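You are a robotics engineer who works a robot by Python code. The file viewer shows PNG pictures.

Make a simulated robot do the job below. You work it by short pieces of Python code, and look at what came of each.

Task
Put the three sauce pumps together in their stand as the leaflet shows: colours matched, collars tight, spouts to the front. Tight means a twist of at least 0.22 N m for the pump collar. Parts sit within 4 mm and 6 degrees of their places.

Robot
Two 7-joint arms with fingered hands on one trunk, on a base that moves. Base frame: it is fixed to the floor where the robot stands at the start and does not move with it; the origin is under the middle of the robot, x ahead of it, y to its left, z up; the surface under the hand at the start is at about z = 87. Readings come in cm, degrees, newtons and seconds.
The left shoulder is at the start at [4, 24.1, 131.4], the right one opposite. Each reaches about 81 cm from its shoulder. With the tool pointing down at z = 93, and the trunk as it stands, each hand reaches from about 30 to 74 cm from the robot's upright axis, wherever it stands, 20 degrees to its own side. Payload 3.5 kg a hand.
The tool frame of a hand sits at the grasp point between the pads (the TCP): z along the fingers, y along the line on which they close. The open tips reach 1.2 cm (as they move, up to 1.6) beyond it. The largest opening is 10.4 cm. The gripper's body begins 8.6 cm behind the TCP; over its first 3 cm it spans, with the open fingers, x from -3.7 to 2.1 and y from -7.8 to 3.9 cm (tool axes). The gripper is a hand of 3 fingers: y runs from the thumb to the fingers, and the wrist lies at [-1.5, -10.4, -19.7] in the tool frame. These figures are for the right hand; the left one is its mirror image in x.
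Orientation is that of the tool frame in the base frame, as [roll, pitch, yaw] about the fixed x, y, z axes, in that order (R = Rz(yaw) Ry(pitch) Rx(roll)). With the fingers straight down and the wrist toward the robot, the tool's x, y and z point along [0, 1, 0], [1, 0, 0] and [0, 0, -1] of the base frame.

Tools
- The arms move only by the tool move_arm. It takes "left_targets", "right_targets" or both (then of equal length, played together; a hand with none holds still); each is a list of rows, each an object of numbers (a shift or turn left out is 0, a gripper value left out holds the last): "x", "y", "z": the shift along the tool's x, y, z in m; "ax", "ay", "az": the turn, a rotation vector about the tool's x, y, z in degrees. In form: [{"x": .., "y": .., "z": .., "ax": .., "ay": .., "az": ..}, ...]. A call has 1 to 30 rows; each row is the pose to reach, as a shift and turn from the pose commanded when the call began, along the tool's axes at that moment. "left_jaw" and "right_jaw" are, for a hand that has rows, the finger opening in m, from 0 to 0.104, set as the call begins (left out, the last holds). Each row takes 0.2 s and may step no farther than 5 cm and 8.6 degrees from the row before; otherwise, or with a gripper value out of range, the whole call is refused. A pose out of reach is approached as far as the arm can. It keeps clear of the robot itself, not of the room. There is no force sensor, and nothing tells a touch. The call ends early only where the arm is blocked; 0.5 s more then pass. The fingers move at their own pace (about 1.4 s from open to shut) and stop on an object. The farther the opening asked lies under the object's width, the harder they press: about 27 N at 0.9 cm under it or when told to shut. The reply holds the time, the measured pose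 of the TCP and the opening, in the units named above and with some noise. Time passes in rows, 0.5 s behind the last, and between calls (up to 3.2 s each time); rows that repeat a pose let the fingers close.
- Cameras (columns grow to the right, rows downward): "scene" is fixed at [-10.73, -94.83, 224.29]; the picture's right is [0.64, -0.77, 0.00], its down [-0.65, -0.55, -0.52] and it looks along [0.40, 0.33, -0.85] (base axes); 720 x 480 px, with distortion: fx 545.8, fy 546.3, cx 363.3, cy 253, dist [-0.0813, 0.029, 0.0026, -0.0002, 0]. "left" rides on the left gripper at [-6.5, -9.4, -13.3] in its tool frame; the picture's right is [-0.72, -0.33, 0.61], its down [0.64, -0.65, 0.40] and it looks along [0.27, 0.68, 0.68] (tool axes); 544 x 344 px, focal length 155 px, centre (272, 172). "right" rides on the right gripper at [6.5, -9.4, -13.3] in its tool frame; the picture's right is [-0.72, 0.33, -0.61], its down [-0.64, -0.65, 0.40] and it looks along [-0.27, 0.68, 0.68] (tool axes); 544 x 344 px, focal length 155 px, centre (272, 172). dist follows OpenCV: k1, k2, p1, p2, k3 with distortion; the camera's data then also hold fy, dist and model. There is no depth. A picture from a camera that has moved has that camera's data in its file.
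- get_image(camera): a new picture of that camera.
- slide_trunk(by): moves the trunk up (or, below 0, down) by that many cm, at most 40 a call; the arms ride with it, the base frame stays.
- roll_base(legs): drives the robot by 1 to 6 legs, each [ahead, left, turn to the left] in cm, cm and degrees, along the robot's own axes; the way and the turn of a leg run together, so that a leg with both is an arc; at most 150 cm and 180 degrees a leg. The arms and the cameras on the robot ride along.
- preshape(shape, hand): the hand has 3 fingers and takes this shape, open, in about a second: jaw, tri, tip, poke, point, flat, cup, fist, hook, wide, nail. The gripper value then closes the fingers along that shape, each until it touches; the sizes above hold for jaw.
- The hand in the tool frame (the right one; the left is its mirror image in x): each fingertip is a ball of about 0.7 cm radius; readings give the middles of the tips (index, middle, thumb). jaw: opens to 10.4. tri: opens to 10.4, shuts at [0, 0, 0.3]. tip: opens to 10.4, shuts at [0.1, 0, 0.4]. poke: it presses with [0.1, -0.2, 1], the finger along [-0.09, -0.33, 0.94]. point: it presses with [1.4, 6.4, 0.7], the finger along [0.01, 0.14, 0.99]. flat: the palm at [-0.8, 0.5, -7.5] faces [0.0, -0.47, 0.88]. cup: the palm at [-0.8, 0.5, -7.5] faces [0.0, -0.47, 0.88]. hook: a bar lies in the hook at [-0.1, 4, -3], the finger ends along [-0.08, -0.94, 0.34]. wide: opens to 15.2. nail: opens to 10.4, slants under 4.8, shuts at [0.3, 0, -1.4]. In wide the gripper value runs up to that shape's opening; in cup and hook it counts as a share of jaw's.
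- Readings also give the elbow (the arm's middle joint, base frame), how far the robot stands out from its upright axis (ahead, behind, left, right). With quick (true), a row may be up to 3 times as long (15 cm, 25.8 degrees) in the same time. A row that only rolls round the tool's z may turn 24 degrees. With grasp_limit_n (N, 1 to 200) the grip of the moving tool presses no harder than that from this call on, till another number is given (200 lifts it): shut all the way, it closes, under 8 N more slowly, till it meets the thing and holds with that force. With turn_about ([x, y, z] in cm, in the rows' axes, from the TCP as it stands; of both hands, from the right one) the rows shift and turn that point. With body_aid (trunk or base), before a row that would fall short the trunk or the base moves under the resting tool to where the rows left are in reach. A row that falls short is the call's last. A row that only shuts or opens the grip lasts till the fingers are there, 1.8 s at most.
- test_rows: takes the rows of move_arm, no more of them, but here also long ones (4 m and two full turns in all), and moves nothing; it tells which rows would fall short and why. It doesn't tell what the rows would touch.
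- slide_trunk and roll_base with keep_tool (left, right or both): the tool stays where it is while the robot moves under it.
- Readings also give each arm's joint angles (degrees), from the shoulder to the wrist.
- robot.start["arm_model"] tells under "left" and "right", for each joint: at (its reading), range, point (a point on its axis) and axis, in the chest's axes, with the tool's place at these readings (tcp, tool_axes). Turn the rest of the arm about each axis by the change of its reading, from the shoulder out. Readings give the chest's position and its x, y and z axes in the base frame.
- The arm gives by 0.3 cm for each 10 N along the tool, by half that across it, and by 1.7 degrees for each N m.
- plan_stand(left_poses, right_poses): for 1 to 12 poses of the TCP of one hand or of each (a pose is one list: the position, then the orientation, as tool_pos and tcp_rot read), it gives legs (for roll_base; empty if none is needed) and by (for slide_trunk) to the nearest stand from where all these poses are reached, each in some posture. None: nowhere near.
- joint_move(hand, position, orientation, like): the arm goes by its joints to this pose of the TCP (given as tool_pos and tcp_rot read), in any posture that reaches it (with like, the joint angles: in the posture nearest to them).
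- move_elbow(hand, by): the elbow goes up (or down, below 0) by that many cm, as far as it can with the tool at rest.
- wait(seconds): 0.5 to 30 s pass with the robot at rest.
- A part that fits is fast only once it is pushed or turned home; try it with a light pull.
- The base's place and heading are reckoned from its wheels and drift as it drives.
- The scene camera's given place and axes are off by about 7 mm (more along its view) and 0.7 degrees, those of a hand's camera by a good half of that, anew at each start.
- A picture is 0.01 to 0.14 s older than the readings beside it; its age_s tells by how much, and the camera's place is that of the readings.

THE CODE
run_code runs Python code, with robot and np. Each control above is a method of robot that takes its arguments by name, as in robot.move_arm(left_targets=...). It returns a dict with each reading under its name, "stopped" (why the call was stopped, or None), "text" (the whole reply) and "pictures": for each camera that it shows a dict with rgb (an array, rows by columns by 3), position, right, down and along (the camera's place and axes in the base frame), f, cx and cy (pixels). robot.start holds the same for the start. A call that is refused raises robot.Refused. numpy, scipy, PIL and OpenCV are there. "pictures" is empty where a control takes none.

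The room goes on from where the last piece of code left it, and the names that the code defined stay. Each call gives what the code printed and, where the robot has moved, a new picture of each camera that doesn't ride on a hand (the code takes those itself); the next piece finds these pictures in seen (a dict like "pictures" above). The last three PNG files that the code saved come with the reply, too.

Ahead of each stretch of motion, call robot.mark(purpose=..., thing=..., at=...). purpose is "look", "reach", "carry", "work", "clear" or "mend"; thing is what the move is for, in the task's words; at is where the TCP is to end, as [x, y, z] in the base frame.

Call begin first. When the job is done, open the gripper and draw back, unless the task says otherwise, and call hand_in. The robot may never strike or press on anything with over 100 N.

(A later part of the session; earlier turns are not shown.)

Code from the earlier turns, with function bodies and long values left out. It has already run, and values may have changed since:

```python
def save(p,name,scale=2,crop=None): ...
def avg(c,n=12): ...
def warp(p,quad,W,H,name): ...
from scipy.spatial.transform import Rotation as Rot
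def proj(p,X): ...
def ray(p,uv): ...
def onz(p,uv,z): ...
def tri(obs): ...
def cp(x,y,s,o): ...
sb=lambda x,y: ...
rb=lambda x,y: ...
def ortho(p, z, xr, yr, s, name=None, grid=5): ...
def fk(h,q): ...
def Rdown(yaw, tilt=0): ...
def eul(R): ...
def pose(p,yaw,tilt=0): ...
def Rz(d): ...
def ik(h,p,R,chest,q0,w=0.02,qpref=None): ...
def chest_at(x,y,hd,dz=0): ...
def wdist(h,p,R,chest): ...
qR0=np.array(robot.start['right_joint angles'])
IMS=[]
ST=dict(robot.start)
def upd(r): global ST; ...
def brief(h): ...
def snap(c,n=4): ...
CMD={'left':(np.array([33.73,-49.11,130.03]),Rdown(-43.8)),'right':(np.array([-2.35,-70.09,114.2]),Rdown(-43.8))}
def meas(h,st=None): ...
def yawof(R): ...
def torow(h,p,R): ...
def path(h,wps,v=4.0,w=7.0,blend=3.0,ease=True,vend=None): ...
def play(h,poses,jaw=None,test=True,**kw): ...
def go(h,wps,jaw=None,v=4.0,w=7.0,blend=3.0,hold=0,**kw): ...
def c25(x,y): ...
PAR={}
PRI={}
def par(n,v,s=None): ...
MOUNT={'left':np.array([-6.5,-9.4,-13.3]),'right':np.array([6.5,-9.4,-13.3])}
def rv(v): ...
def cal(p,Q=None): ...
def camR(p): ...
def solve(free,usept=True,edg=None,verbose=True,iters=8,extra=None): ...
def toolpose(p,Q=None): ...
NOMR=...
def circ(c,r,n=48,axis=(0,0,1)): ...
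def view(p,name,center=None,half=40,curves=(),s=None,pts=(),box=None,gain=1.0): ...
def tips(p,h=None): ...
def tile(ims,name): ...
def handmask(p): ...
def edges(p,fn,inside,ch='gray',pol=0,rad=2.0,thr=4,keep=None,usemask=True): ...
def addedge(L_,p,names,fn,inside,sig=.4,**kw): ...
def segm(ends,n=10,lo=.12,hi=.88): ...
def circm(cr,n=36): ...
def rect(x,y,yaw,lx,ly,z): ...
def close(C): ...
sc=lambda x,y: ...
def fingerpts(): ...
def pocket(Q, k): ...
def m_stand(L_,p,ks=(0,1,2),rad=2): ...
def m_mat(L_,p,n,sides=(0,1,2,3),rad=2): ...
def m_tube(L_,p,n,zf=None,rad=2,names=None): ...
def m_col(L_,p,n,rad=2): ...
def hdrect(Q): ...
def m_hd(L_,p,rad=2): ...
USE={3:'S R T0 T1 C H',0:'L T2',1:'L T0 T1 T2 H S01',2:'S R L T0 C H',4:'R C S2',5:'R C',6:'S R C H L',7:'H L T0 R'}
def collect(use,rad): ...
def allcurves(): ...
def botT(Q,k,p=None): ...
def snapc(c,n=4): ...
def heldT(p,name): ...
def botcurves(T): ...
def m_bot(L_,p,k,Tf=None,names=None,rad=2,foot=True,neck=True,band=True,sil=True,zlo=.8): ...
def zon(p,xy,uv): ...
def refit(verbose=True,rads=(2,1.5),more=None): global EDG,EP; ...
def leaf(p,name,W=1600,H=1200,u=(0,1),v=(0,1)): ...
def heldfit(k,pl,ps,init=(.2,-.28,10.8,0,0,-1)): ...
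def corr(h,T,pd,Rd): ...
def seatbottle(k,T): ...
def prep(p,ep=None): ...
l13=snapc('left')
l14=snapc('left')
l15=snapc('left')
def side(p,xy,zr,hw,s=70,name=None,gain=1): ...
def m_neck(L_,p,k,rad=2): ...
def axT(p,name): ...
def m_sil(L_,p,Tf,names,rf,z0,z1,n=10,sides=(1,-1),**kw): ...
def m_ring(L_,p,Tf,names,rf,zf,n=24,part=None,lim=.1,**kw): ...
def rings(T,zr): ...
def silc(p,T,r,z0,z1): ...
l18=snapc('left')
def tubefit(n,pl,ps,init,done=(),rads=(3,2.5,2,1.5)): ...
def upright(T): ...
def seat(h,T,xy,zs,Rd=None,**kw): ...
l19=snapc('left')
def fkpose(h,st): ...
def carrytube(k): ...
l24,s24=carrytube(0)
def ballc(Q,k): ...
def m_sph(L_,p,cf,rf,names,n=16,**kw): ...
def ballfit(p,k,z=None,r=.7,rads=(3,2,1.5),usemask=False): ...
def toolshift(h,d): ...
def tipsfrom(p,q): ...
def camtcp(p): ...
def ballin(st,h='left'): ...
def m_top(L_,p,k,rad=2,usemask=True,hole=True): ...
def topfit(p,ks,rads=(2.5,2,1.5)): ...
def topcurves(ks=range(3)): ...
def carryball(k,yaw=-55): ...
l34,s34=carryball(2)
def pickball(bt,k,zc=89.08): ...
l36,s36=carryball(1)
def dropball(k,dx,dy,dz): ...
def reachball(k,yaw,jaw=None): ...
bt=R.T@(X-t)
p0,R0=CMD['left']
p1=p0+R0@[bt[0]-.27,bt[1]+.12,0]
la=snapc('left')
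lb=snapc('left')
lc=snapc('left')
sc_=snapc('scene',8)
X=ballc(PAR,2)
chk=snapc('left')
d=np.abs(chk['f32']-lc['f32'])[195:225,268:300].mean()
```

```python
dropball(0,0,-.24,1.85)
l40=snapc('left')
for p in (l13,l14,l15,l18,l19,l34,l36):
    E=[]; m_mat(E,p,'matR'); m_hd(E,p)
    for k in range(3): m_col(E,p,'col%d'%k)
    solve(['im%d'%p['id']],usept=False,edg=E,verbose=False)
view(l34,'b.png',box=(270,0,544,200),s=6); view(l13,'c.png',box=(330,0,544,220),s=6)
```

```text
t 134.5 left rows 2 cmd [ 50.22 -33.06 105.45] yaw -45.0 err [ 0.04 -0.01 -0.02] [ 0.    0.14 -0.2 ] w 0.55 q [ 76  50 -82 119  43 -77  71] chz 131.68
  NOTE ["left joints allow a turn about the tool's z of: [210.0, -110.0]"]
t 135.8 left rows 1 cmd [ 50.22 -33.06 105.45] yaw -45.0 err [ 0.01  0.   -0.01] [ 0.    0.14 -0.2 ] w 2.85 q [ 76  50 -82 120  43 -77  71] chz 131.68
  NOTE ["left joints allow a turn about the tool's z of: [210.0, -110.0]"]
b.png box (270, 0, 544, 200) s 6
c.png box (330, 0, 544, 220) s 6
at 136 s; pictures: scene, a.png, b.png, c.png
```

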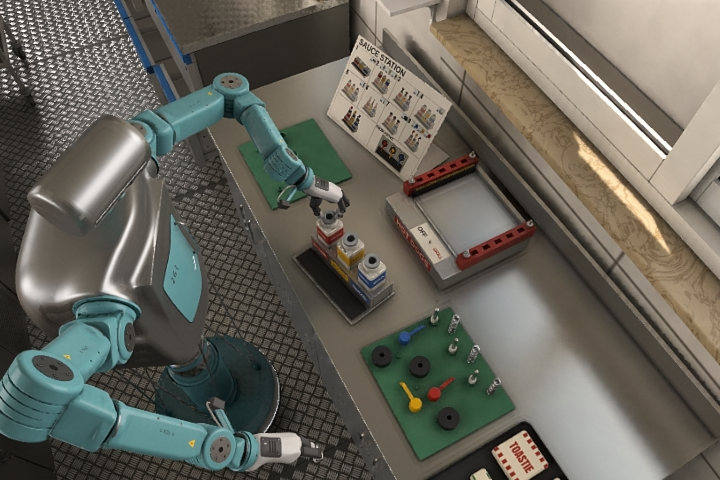

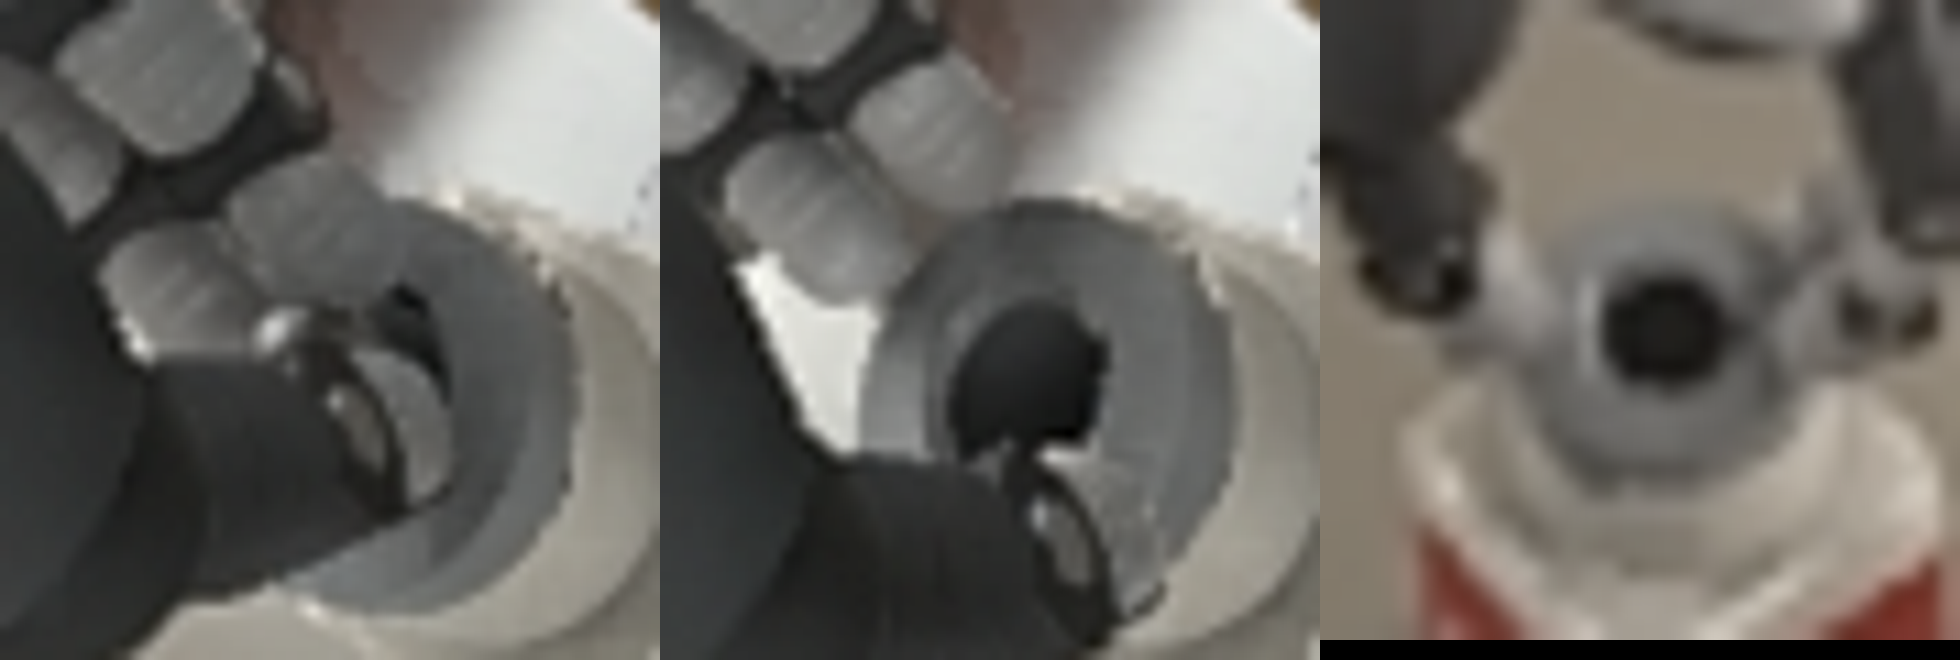

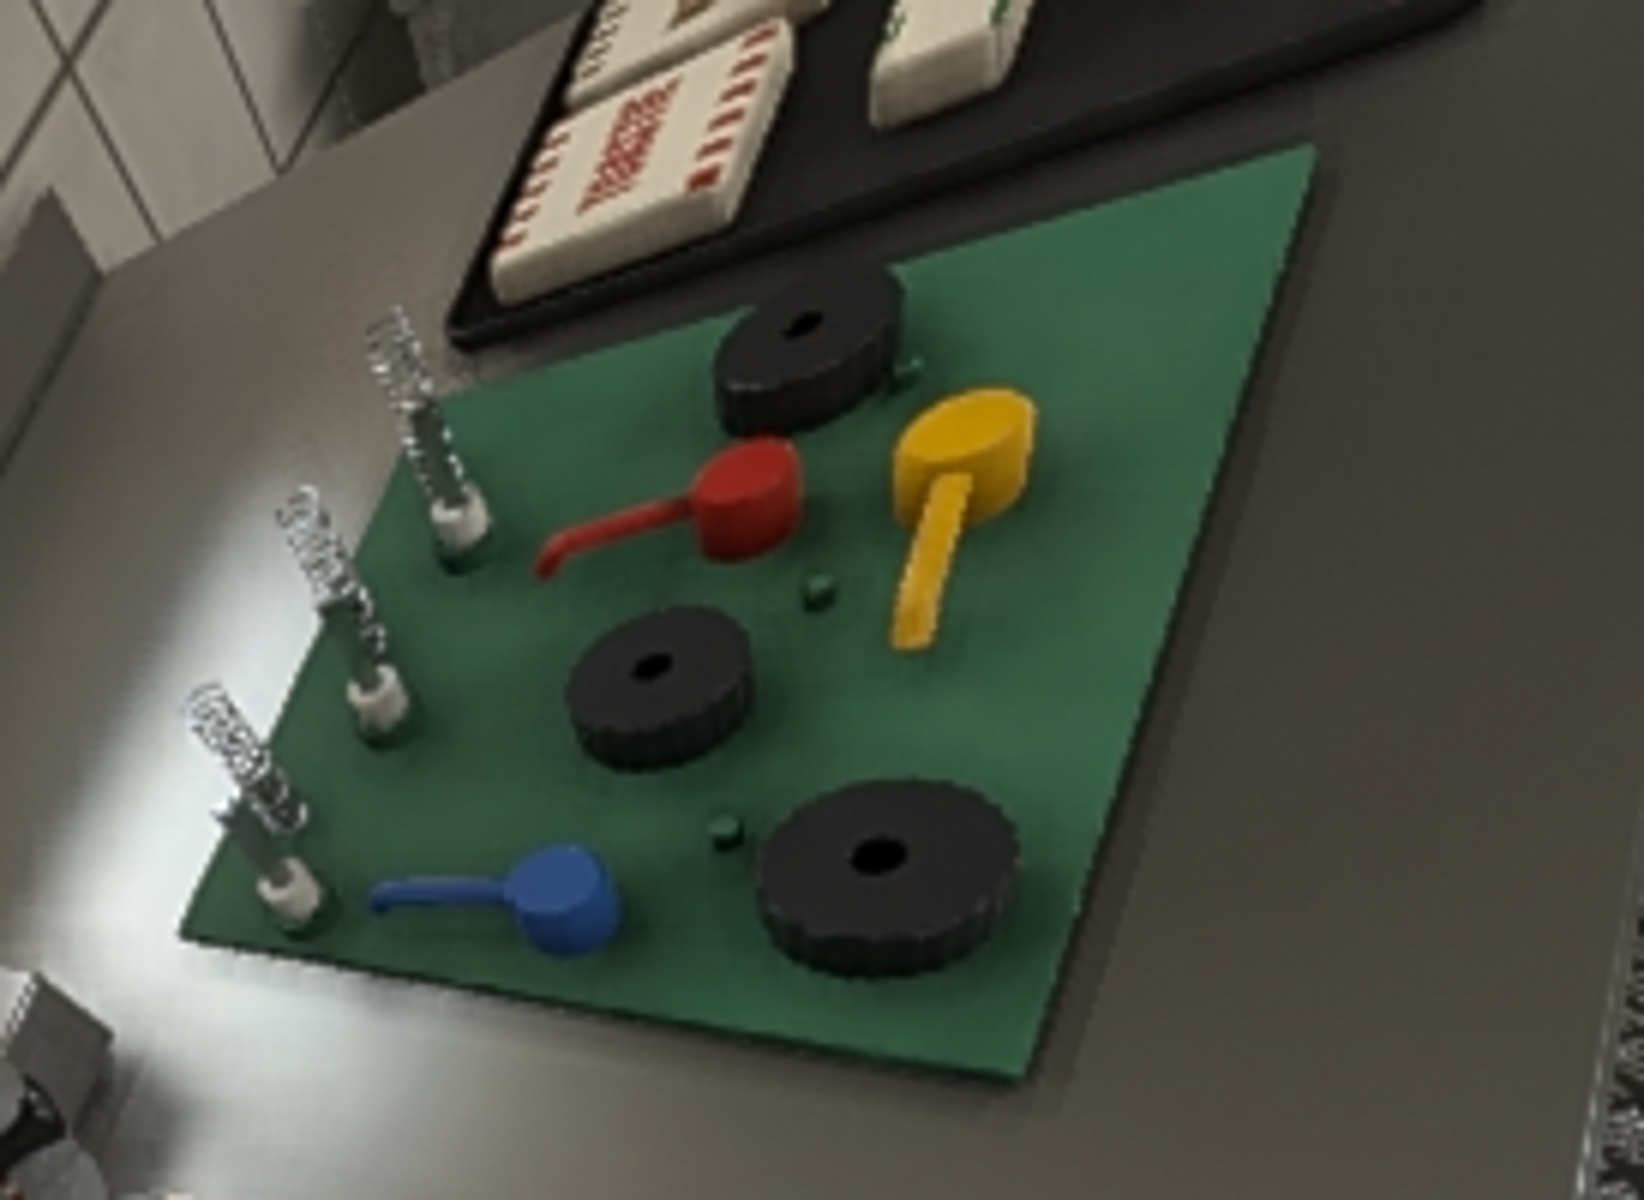

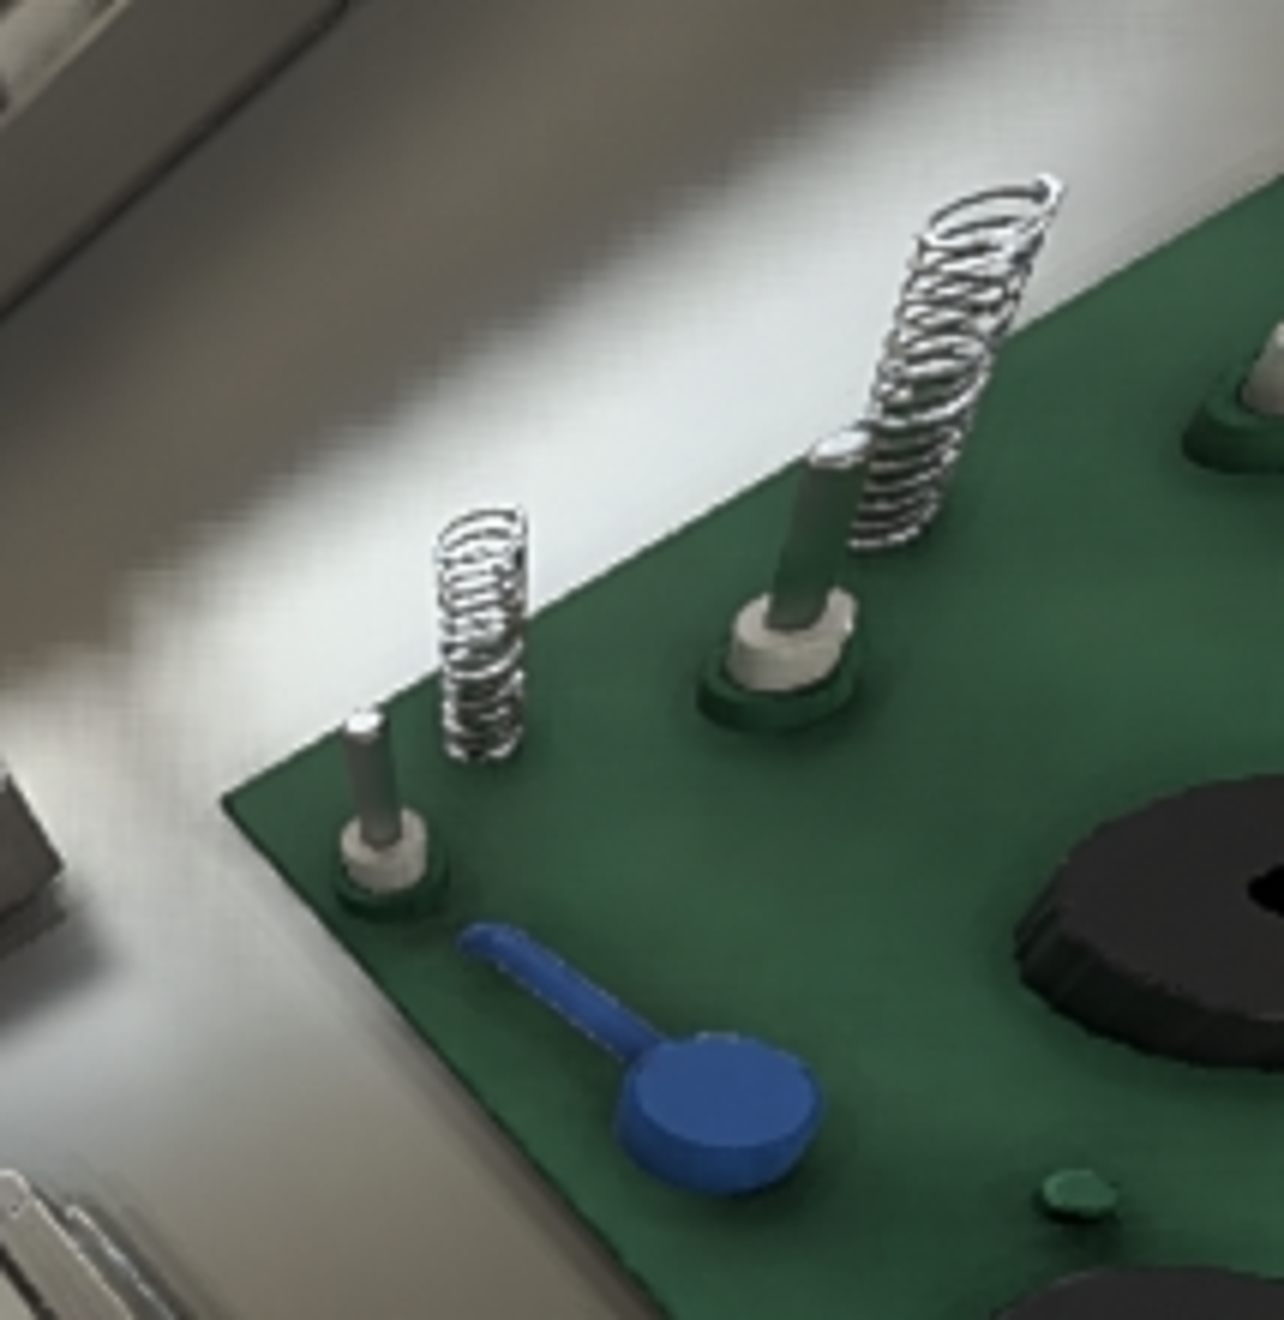

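```python
sA=lambda x,y:(cal(IMS[0]),cp(x,y,7,(350,290))); lA=lambda x,y:(cal(l13),cp(x,y,6,(330,0))); lB=lambda x,y:(cal(l34),cp(x,y,6,(270,0))); rA=lambda x,y:(cal(IMS[5]),c25(x,y))
RP={}
for k,o in {'P0':[sA(608,138),lA(365,720),lB(230,810),rA(464,107)],'P1':[sA(744,349),lA(840,447),lB(333,603),rA(542,165)],'P2':[sA(887,570),lB(420,405),rA(605,211)],
 'S0':[sA(746,195),lA(483,535),lB(205,700),rA(508,125)],'S1':[sA(885,408),lA(990,215),lB(297,503),rA(576,175)],'S2':[sA(1032,641),lB(385,325),rA(635,216)],
 'S0b':[sA(708,290),lA(482,742)],'S1b':[sA(840,497),lA(890,525)],
 'Hb':[sA(382,327),lA(722,1090),lB(553,885)],'Hr':[sA(592,722),lB(748,473)],'Hy':[sA(462,797),lB(968,428)],
 'Tb':[sA(520,255),lA(475,935),lB(380,900)],'Tr':[sA(722,620),lB(545,562)],'Ty':[sA(360,653),lB(912,638)]}.items():
    RP[k],e=tri(o); print(k,RP[k],np.array(e).tolist())
tile([side(l15,RP['S0'][:2],(86,101),2.5,70),side(l15,RP['P0'][:2],(86,101),2.5,70),side(l15,RP['P1'][:2],(86,101),2.5,70),side(l13,RP['S1'][:2],(86,101),2.5,70),side(l15,RP['Hb'][:2],(86,101),3,70)],'a.png')
```

```text
P0 [ 50.71 -70.02  96.28] [[-0.2, -0.4], [0.0, 0.8], [-0.8, -0.7], [0.2, 0.7]]
P1 [ 47.17 -78.85  96.04] [[-0.2, -0.1], [0.3, 0.9], [-1.1, -0.8], [-0.2, 0.5]]
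P2 [ 43.63 -87.57  96.08] [[-0.2, -0.1], [-0.5, -0.3], [-0.1, 0.3]]
S0 [ 51.87 -75.37  96.5 ] [[-0.6, 0.2], [-0.8, 0.7], [-0.1, 0.6], [1.0, -0.1]]
S1 [ 48.24 -84.06  96.66] [[-0.6, 0.1], [-1.0, 0.6], [0.0, 0.9], [0.9, -0.2]]
S2 [ 44.65 -92.86  96.73] [[-0.2, -0.7], [-0.1, 0.1], [0.3, 0.4]]
S0b [ 51.85 -75.37  88.17] [[0.1, -0.2], [0.4, 0.2]]
S1b [ 48.08 -84.16  88.3 ] [[-0.1, 0.1], [-0.2, -0.1]]
Hb [ 41.34 -67.3   90.77] [[0.1, 0.1], [-1.0, 0.6], [0.2, -0.5]]
Hr [ 34.24 -82.44  90.8 ] [[-0.1, 0.1], [-0.2, 0.0]]
Hy [ 29.09 -80.55  90.74] [[-0.1, 0.1], [-0.2, 0.0]]
Tb [ 47.61 -69.16  89.4 ] [[-0.2, 0.1], [0.4, 0.1], [-0.5, 0.1]]
Tr [ 40.79 -83.66  89.52] [[-0.2, 0.2], [-0.3, 0.0]]
Ty [ 31.36 -74.3   89.25] [[0.1, -0.0], [0.2, 0.0]]
at 136 s; pictures: a.png
```

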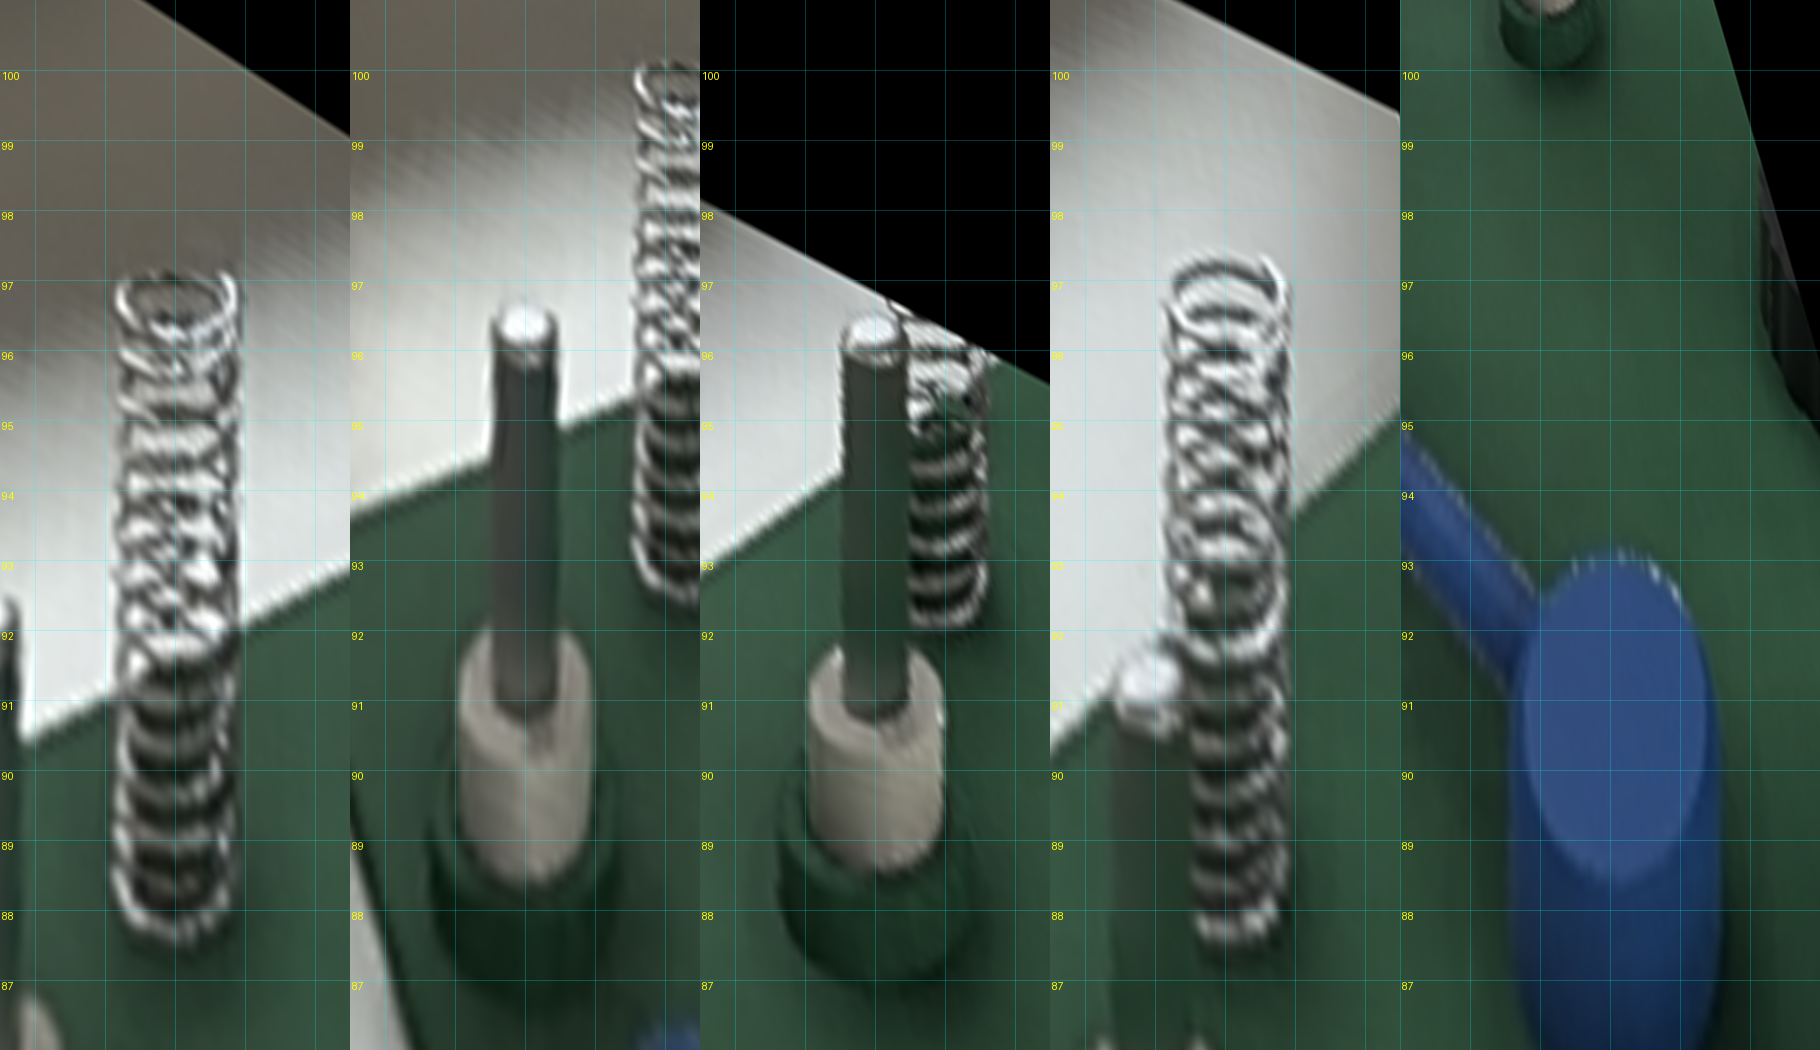

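```python
def fakecam(h,p,R):
    Rc=NOMR[h]@R.T; return dict(position=np.array(p)+R@MOUNT[h],Rm=Rc,along=Rc[2],f=155.,cx=272.,cy=172.)
hm=handmask(l40); best=[]
chB=chest_at(2.7,-17.5,-2); chA=(np.array(ST['chest position']),np.array(ST['chest axes']).T)
tg=np.array([[*PAR['top%d'%k],z] for k in range(3) for z in(102,110)])
for x in np.arange(46,72,3):
  for y in np.arange(-16,0,2):
    for z in(100,104,108,112):
      for yaw in range(-100,-20,10):
        R=Rdown(yaw); p=np.array([x,y,z]); c=fakecam('left',p,R)
        body=[p+R@v for v in([0,3,0],[0,4,-6],[-6.5,-9.4,-13.3],[0,-5,-5])]
        if min(np.linalg.norm(b[:2]-PAR['top0']) for b in body)<21: continue
        if ((tg-c['position'])@c['along']).min()<3: continue
        u=proj(c,tg)
        if u[:,0].min()<10 or u[:,0].max()>534 or u[:,1].min()<8 or u[:,1].max()>336 or hm[u[:,1].astype(int),u[:,0].astype(int)].any(): continue
        if max(wdist('left',p,R,chB),wdist('left',p,R,chA))>55 or wdist('left',p,R,chA)<28: continue
        res=[np.linalg.norm(proj(c,tg[i]+[1,0,0])-u[i]) for i in(0,4)]
        best.append((res[1],res[0],x,y,z,yaw,np.round(c['position']),np.round(u[[0,5]]).tolist()))
best.sort(key=lambda b:-b[0])
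for b in best[:8]: print(b)
keysR=[((44.6,-92.9,95),-45),((44.6,-92.9,104),-45),((51.9,-75.4,95),-35),((50.35,-33,114),0),((47.35,-50.7,114),-10),((31.8,-88.9,89.5),-40),((33.6,-65.9,89.5),-20),((41.3,-67.3,90),-106),((34.2,-82.4,90),-100),((50.35,-33,112),80),((47.35,-50.7,112),80),((47.35,-50.7,104),120),((47.35,-50.7,104),-120),((50.35,-33,104),130),((50.35,-33,104),-110)]
for p,y in keysR:
    bb=None
    for q0 in [np.array([60,60,70,100,-50,60,-50.]),qR0,np.array([10,80,-40,100,50,50,0.])]:
        q,e,m,el=ik('right',p,Rdown(y),chB,q0)
        if bb is None or (e<.3 and m>bb[2]) or (bb[1]>.3 and e<bb[1]): bb=(q,e,m,el)
    print(p,y,np.round(bb[0]),'%.1f %.0f'%bb[1:3],np.round(bb[3]),'%.0f'%wdist('right',p,Rdown(y),chB))
```

```text
(np.float64(4.8320879121991185), np.float64(5.213001195386933), np.int64(55), np.int64(-8), 112, -60, array([ 45.,  -3., 125.]), [[330.0, 97.0], [322.0, 9.0]])
(np.float64(4.763765462736028), np.float64(5.711386985597076), np.int64(61), np.int64(-10), 112, -70, array([ 52.,  -3., 125.]), [[339.0, 94.0], [317.0, 14.0]])
(np.float64(4.64031183163453), np.float64(5.527677933233403), np.int64(61), np.int64(-8), 112, -70, array([ 52.,  -1., 125.]), [[336.0, 89.0], [315.0, 12.0]])
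(np.float64(4.523438196827096), np.float64(5.3566421968025475), np.int64(61), np.int64(-6), 112, -70, array([ 52.,   1., 125.]), [[333.0, 84.0], [313.0, 10.0]])
(np.float64(4.433667776609552), np.float64(5.2186599139806455), np.int64(58), np.int64(-10), 112, -70, array([ 49.,  -3., 125.]), [[325.0, 103.0], [305.0, 26.0]])
(np.float64(4.3472425488426305), np.float64(5.045671748523334), np.int64(55), np.int64(-8), 108, -70, array([ 46.,  -1., 121.]), [[302.0, 93.0], [283.0, 16.0]])
(np.float64(4.3269434963920625), np.float64(5.065798407322815), np.int64(58), np.int64(-8), 112, -70, array([ 49.,  -1., 125.]), [[323.0, 98.0], [303.0, 23.0]])
(np.float64(4.287165244865549), np.float64(5.455676893079655), np.int64(61), np.int64(-10), 108, -80, array([ 53.,  -2., 121.]), [[310.0, 88.0], [279.0, 21.0]])
(44.6, -92.9, 95) -45 [ 41.  59. -21.  35.  55. -45.   8.] 0.0 33 [ 17. -67. 120.] 57
(44.6, -92.9, 104) -45 [-61. 113.  18.  49. 122. -27.  16.] 0.0 5 [ 17. -69. 134.] 55
(51.9, -75.4, 95) -35 [ 43.  65. -49.  73.  46. -50.  48.] 0.0 65 [ 15. -68. 121.] 50
(50.35, -33, 114) 0 [ 98.  42. -91. 117.  58. -80.  76.] 0.0 27 [ 29. -60. 133.] 35
(47.35, -50.7, 114) -10 [-33. 121.  29. 123.  67. -52.  76.] 0.0 21 [ 16. -67. 143.] 33
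(31.8, -88.9, 89.5) -40 [ 10.  89. -55.  71.  65. -11.  53.] 0.0 58 [  6. -72. 129.] 50
(33.6, -65.9, 89.5) -20 [ 11.  91. -58. 115.   7. -35.  99.] 0.0 29 [  6. -72. 130.] 36
(41.3, -67.3, 90) -106 [ 53.  59. -74.  88.  44. -96. 137.] 0.0 19 [ 19. -66. 120.] 46
(34.2, -82.4, 90) -100 [ 22.  74. -45.  83.  40. -77. 115.] 0.0 38 [ 10. -70. 122.] 47
(50.35, -33, 112) 80 [-58. 144.  47.  91. -30.  42. 118.] 0.0 3 [ 28. -58. 142.] 45
(47.35, -50.7, 112) 80 [-47. 128.  28.  87. -21.  56.  93.] 0.0 19 [ 21. -65. 142.] 46
(47.35, -50.7, 104) 120 [105.  -6. 130.  65.  67.  98.  10.] 0.0 17 [ 35. -42. 136.] 52
(47.35, -50.7, 104) -120 [  47.  -22.   24.   86.  102.  115. -104.] 0.0 0 [ 27. -32. 113.] 46
(50.35, -33, 104) 130 [ 88.  25. -96.  59. -53.  87.  78.] 0.0 28 [ 34. -52. 128.] 53
(50.35, -33, 104) -110 [  83.  -22.  -66.    2.   34. -113.  130.] 5.5 0 [ 33. -28. 128.] 51
at 136 s; pictures: none, as the robot has not moved
```

```python
p0,R0=CMD['left']
robot.mark(purpose='clear',thing='valve ball',at=[58,-9,112])
go('left',[(p0+[0,0,4],R0),((58,-9,112),Rdown(-66))],blend=3)
l41=snapc('left'); s41=snapc('scene',8); r41=snapc('right')
robot.mark(purpose='reach',thing='pump spring',at=[36.3,-62.8,114.2])
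r=upd(robot.roll_base(legs=[[1.44,-3.39,41.8]],keep_tool='left')); print(r['text'])
EPOCH=2; par('ep2',np.zeros(3),[.7,.7,.7])
l42=snapc('left'); s42=snapc('scene',8); r42=snapc('right',8)
view(l42,'a.png',box=(200,0,544,220),s=4,curves=topcurves()+allcurves()); view(r42,'b.png',box=(0,0,360,344),s=4,curves=topcurves()+allcurves())
```

```text
t 138.1 left rows 9 cmd [ 58.  -9. 112.] yaw -66.0 err [ 0.17 -0.04  0.04] [-0.32 -0.25  0.1 ] w 2.89 q [ 80 102 -77 123  93 -51  -2] chz 131.28
  NOTE ["left joints allow a turn about the tool's z of: [180.0, -150.0]"]
time: 144.4
left_tool_pos: [58.01, -9.69, 111.99]
left_tcp_rot: [179.9, 0.1, 23.4]
left_grip_width: 2.89
left_shape: jaw
left_fingertips: [[-0.61, 2.18, 0.37], [1.09, 2.22, 0.39], [-0.02, -2.34, 0.36]]
left_joint angles: [85.3, 32.9, -76.4, 80.4, 93.9, -62.7, -19.9]
left_elbow: [34.89, 19.37, 128.3]
right_tool_pos: [35.94, -63.02, 114.24]
right_tcp_rot: [179.9, 0.0, 87.4]
right_grip_width: 10.35
right_shape: jaw
right_fingertips: [[0.59, 5.81, 0.27], [-1.14, 5.91, 0.44], [0.02, -5.89, 0.23]]
right_joint angles: [1.1, 146.4, -37.7, 128.8, 61.3, 3.1, 70.0]
right_elbow: [7.97, -59.69, 155.41]
trunk travel left (down, up): [-40.9, 34.5]
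robot x, y, heading: [2.6, -17.12, -2.6]
stands out: [59.6, 24.0, 45.3, 51.1]
chest position: [4.6, -17.26, 131.45]
chest axes: [[0.9973, -0.0464, -0.0572], [0.0465, 0.9989, 0.0003], [0.0571, -0.0029, 0.9984]]
a.png box (200, 0, 544, 220) s 4
b.png box (0, 0, 360, 344) s 4
at 144 s; pictures: scene, a.png, b.png
```

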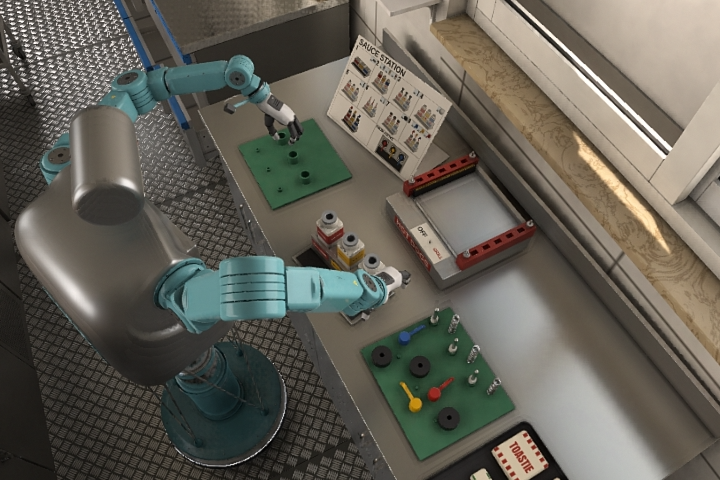

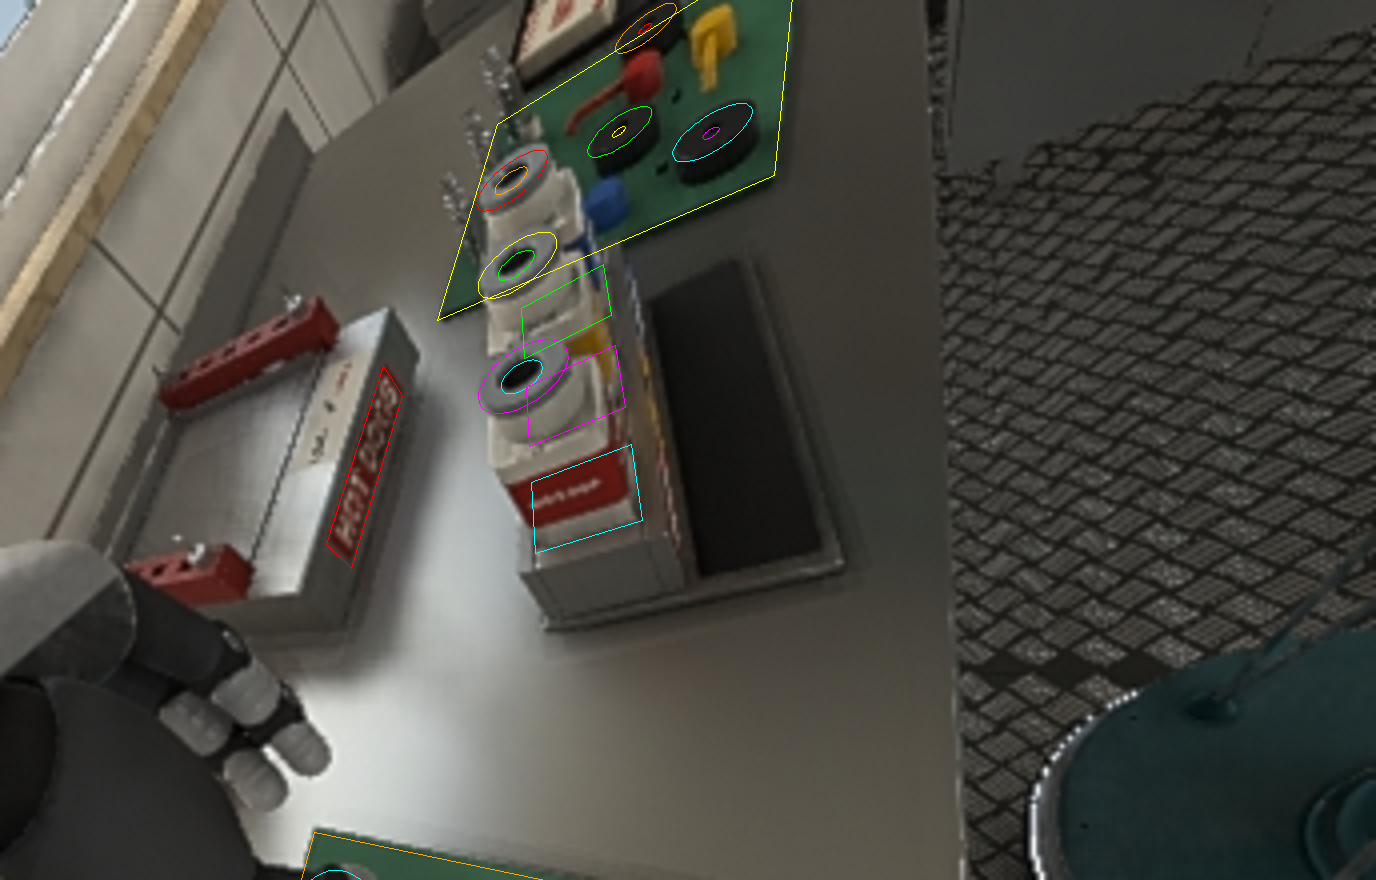

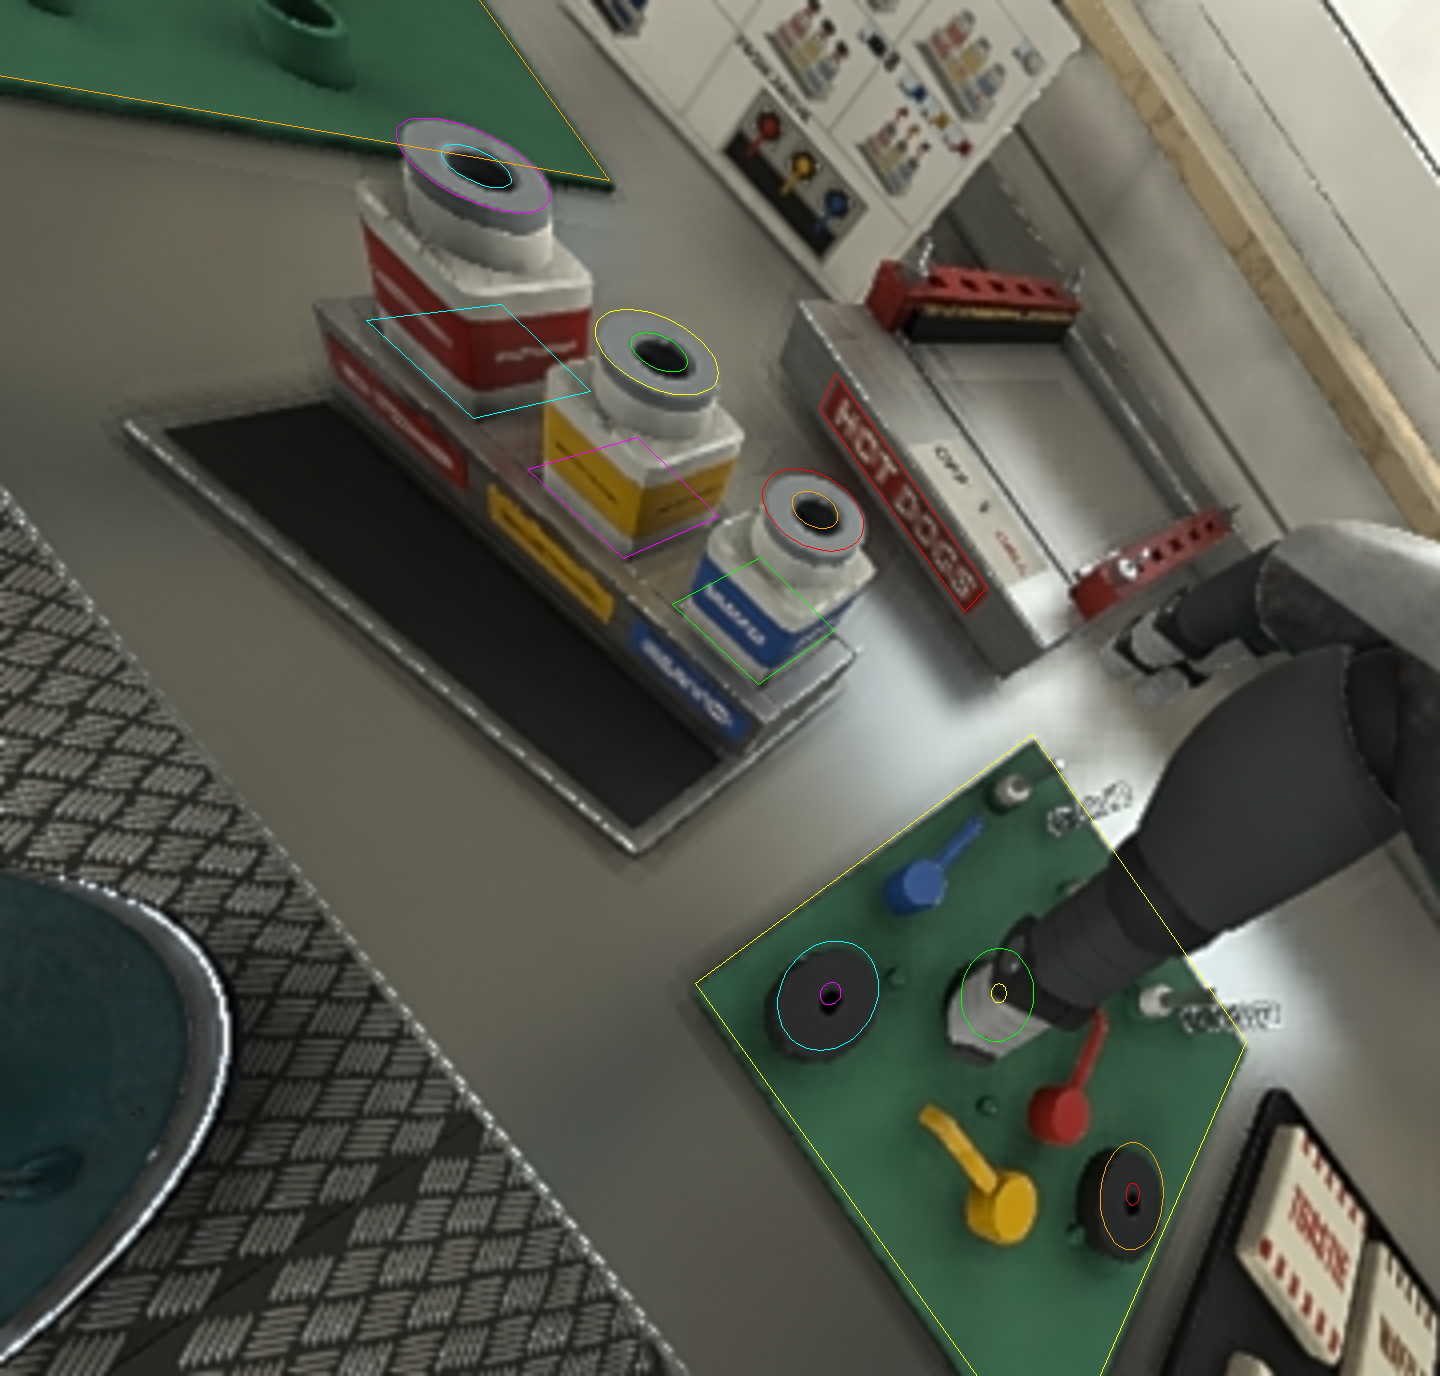

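```python
_collect=collect
def collect(use,rad):
    E,pts=_collect({i:' '.join(w for w in u.split() if w[0]!='O') for i,u in use.items()},rad)
    for i,u in use.items():
        for w in u.split():
            if w[0]=='O':
                for k in ([int(c) for c in w[1:]] or range(3)): pts[i]+=m_top(E,IMS[i],k,rad)
    return E,pts
USE.update({l41['id']:'O H R C01 L',s41['id']:'O R L C H',r41['id']:'R C',l42['id']:'O H R C01 L',r42['id']:'O H R C02 L',l34['id']:'O01 H R C',l36['id']:'O02 H R C0',l24['id']:'O12 H',l13['id']:'H R C01',l15['id']:'H R',l18['id']:'R C H',l40['id']:'O12 H'})
PRI['topz']=(np.array([104.15]),np.array([.3])); PRI['neckz']=(np.array([103.37]),np.array([.3]))
refit(rads=(2.5,2,1.5))
def W2(t,R):
    e=PAR['ep%d'%EPOCH]; Re=rv([0,0,e[2]]); return Re@t+[e[0],e[1],0],Re@R
print(toolpose(r42),W2(*meas('right')),W2(*fkpose('right',ST)))
```

```text
n 6318 med|r| 0.26
  he_left [-0.21 -0.16  0.18 -0.31  0.28  0.16] +- [0.04 0.04 0.07 0.05 0.06 0.04]
  in_left [ 0.13 -0.38 -0.22] +- [0.15 0.16 0.17]
  he_right [-0.2   0.24 -0.26  0.04 -0.3  -0.02] +- [0.05 0.06 0.09 0.09 0.11 0.07]
  in_right [ 0.01 -0.76 -0.6 ] +- [0.24 0.27 0.24]
  he_scene [ 0.89 -0.54 -0.29 -0.24 -0.07  0.78] +- [0.18 0.18 0.15 0.07 0.07 0.05]
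  in_scene [-0.   -0.03 -0.06] +- [0.1 0.3 0.3]
  ep0 [-0.16  0.04  0.62] +- [0.08 0.1  0.08]
  ep1 [-0.  0. -0.] +- [0. 0. 0.]
  stand [ 48.78 -41.9   -9.75  94.15   5.83   9.  ] +- [0.04 0.03 0.07 0.08 0.01 0.01]
  matR [ 38.44 -80.17 -22.44  27.83  31.83] +- [0.06 0.06 0.07 0.05 0.05]
  matL [ 67.44  -0.4  -21.32  27.86  29.83] +- [0.05 0.04 0.07 0.05 0.05]
  matz [88.08  0.36] +- [0.08 0.06]
  tube0 [64.04 -9.24] +- [0.04 0.04]
  tube1 [67.51 -0.41] +- [0.05 0.04]
  tube2 [70.96  8.4 ] +- [0.06 0.05]
  col0 [ 33.54 -65.93] +- [0.05 0.04]
  col1 [ 37.78 -75.24] +- [0.05 0.05]
  col2 [ 31.73 -88.9 ] +- [0.06 0.06]
  tubed [102.48   2.19   0.99] +- [0.07 0.01 0.  ]
  cold [90.52  2.6   0.53  2.32] +- [0.07 0.01 0.01 0.03]
  hd [ 65.53 -50.95 -21.41  19.99  89.62  93.34] +- [0.05 0.04 0.09 0.03 0.08 0.08]
  bot0 [ 72.25 -13.26 -40.42] +- [0.05 0.04 0.29]
  bot1 [ 75.82  -0.7  -42.79] +- [0.06 0.05 0.4 ]
  bot2 [60.49  6.92  9.01] +- [0.05 0.05 0.45]
  botd [ 5.57  7.64 11.66 15.06  2.05  1.85  0.44  0.6 ] +- [0.03 0.06 0.05 0.05 0.01 0.01 0.05 0.06]
  top0 [ 50.42 -32.89] +- [0.04 0.04]
  top1 [ 48.8  -41.99] +- [0.04 0.03]
  top2 [ 47.36 -50.67] +- [0.04 0.04]
  topz [104.15] +- [0.07]
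  ep2 [-0.09  0.02  0.4 ] +- [0.08 0.09 0.08]
(array([ 36.3 , -62.83, 114.23]), array([[ 0.04,  1.  ,  0.  ],
       [ 1.  , -0.04, -0.  ],
       [-0.  ,  0.  , -1.  ]])) (array([ 36.29, -62.74, 114.24]), array([[ 0.04,  1.  ,  0.  ],
       [ 1.  , -0.04, -0.  ],
       [ 0.  ,  0.  , -1.  ]])) (array([ 36.29, -62.73, 114.33]), array([[ 0.04,  1.  ,  0.  ],
       [ 1.  , -0.04,  0.  ],
       [ 0.  ,  0.  , -1.  ]]))
at 144 s; pictures: none, as the robot has not moved
```

```python
EPC=PAR['ep2'].copy()
def epT(e): return np.array([e[0],e[1],0]),rv([0,0,e[2]])
def sync():
    global EPC
    t0,R0=epT(EPC); t1,R1=epT(PAR['ep%d'%EPOCH])
    for h in CMD: p,R=CMD[h]; CMD[h]=(R1@R0.T@(p-t0)+t1,R1@R0.T@R)
    EPC=PAR['ep%d'%EPOCH].copy()
def measw(h,st=None): return W2(*meas(h,st))
def rep(p): t,R=epT(PAR['ep%d'%EPOCH]); return [round(float(v),1) for v in R.T@(np.array(p,float)-t)]
def mark(pu,th,at): robot.mark(purpose=pu,thing=th,at=rep(at))
CMD['right']=(np.array([36.29,-62.78,114.25]),Rdown(-2.6+PAR['ep2'][2])); CMD['left']=toolpose(l42)
def play(h,poses,jaw=None,test=True,**kw):
    assert len(poses)<=30,len(poses)
    sync()
    rows=[torow(h,p,R) for p,R in poses]
    if test:
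        t=robot.test_rows(**{h+'_targets':rows})
        if 'every row is in reach' not in t['text']:
            print('TEST:',t['text']); raise RuntimeError('not in reach')
    a={h+'_targets':rows}
    if jaw is not None: a[h+'_jaw']=jaw/100
    r=upd(robot.move_arm(**a,**kw))
    CMD[h]=(np.array(poses[-1][0],float),poses[-1][1])
    p,R=measw(h); pf,Rf=W2(*fkpose(h,ST))
    print('t %.1f %s rows %d cmd'%(r['time'],h,len(rows)),CMD[h][0],'yaw %.1f'%yawof(CMD[h][1]),'err',p-CMD[h][0],Rot.from_matrix(R@CMD[h][1].T).as_rotvec(degrees=True),'fk',pf-CMD[h][0],Rot.from_matrix(Rf@CMD[h][1].T).as_rotvec(degrees=True),'w',r[h+'_grip_width'],'q',np.round(r[h+'_joint angles']).astype(int),'chz',r['chest position'][2])
    extra=[l for l in r['text'].split('\n') if not l.startswith(('time','left_','right_','trunk travel','robot x','stands out','chest '))]
    if extra: print('  NOTE',extra)
    return r
for k in range(3): par('spr%d'%k,RP['S%d'%k][:2]); par('pis%d'%k,RP['P%d'%k][:2])
Rg=Rdown(-30); g=np.r_[PAR['spr0'],95.7]-Rg@[-.25,-.1,0]
mark('reach','pump spring',g)
go('right',[(g+[0,0,8],Rg),(g+[0,0,3.3],Rg)],jaw=3.8)
r43=snapc('right',8); s43=snapc('scene')
def vcyl(p,xy,r,z0,z1): T=(np.r_[xy,0],np.eye(3)); return rings(T,[(z0,r),(z1,r)])+silc(p,T,r,z0,z1)
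view(r43,'a.png',box=(0,0,360,344),s=4,curves=topcurves()+allcurves())
view(r43,'b.png',box=(190,150,320,280),s=9,curves=vcyl(r43,PAR['spr0'],.88,88.1,96.6)+vcyl(r43,PAR['pis0'],.48,91.1,96.2)+tips(r43))
```

```text
t 146.7 right rows 9 cmd [ 52.08 -75.21  99.  ] yaw -30.0 err [0.15 0.04 0.06] [-0.04  0.14  0.  ] fk [ 0.18 -0.1   0.1 ] [-0.02  0.04  0.04] w 3.71 q [-58 131   4  77  77 -11  75] chz 131.52
  NOTE ["right joints allow a turn about the tool's z of: [50.0, 0.0]"]
a.png box (0, 0, 360, 344) s 4
b.png box (190, 150, 320, 280) s 9
at 147 s; pictures: scene, a.png, b.png
```

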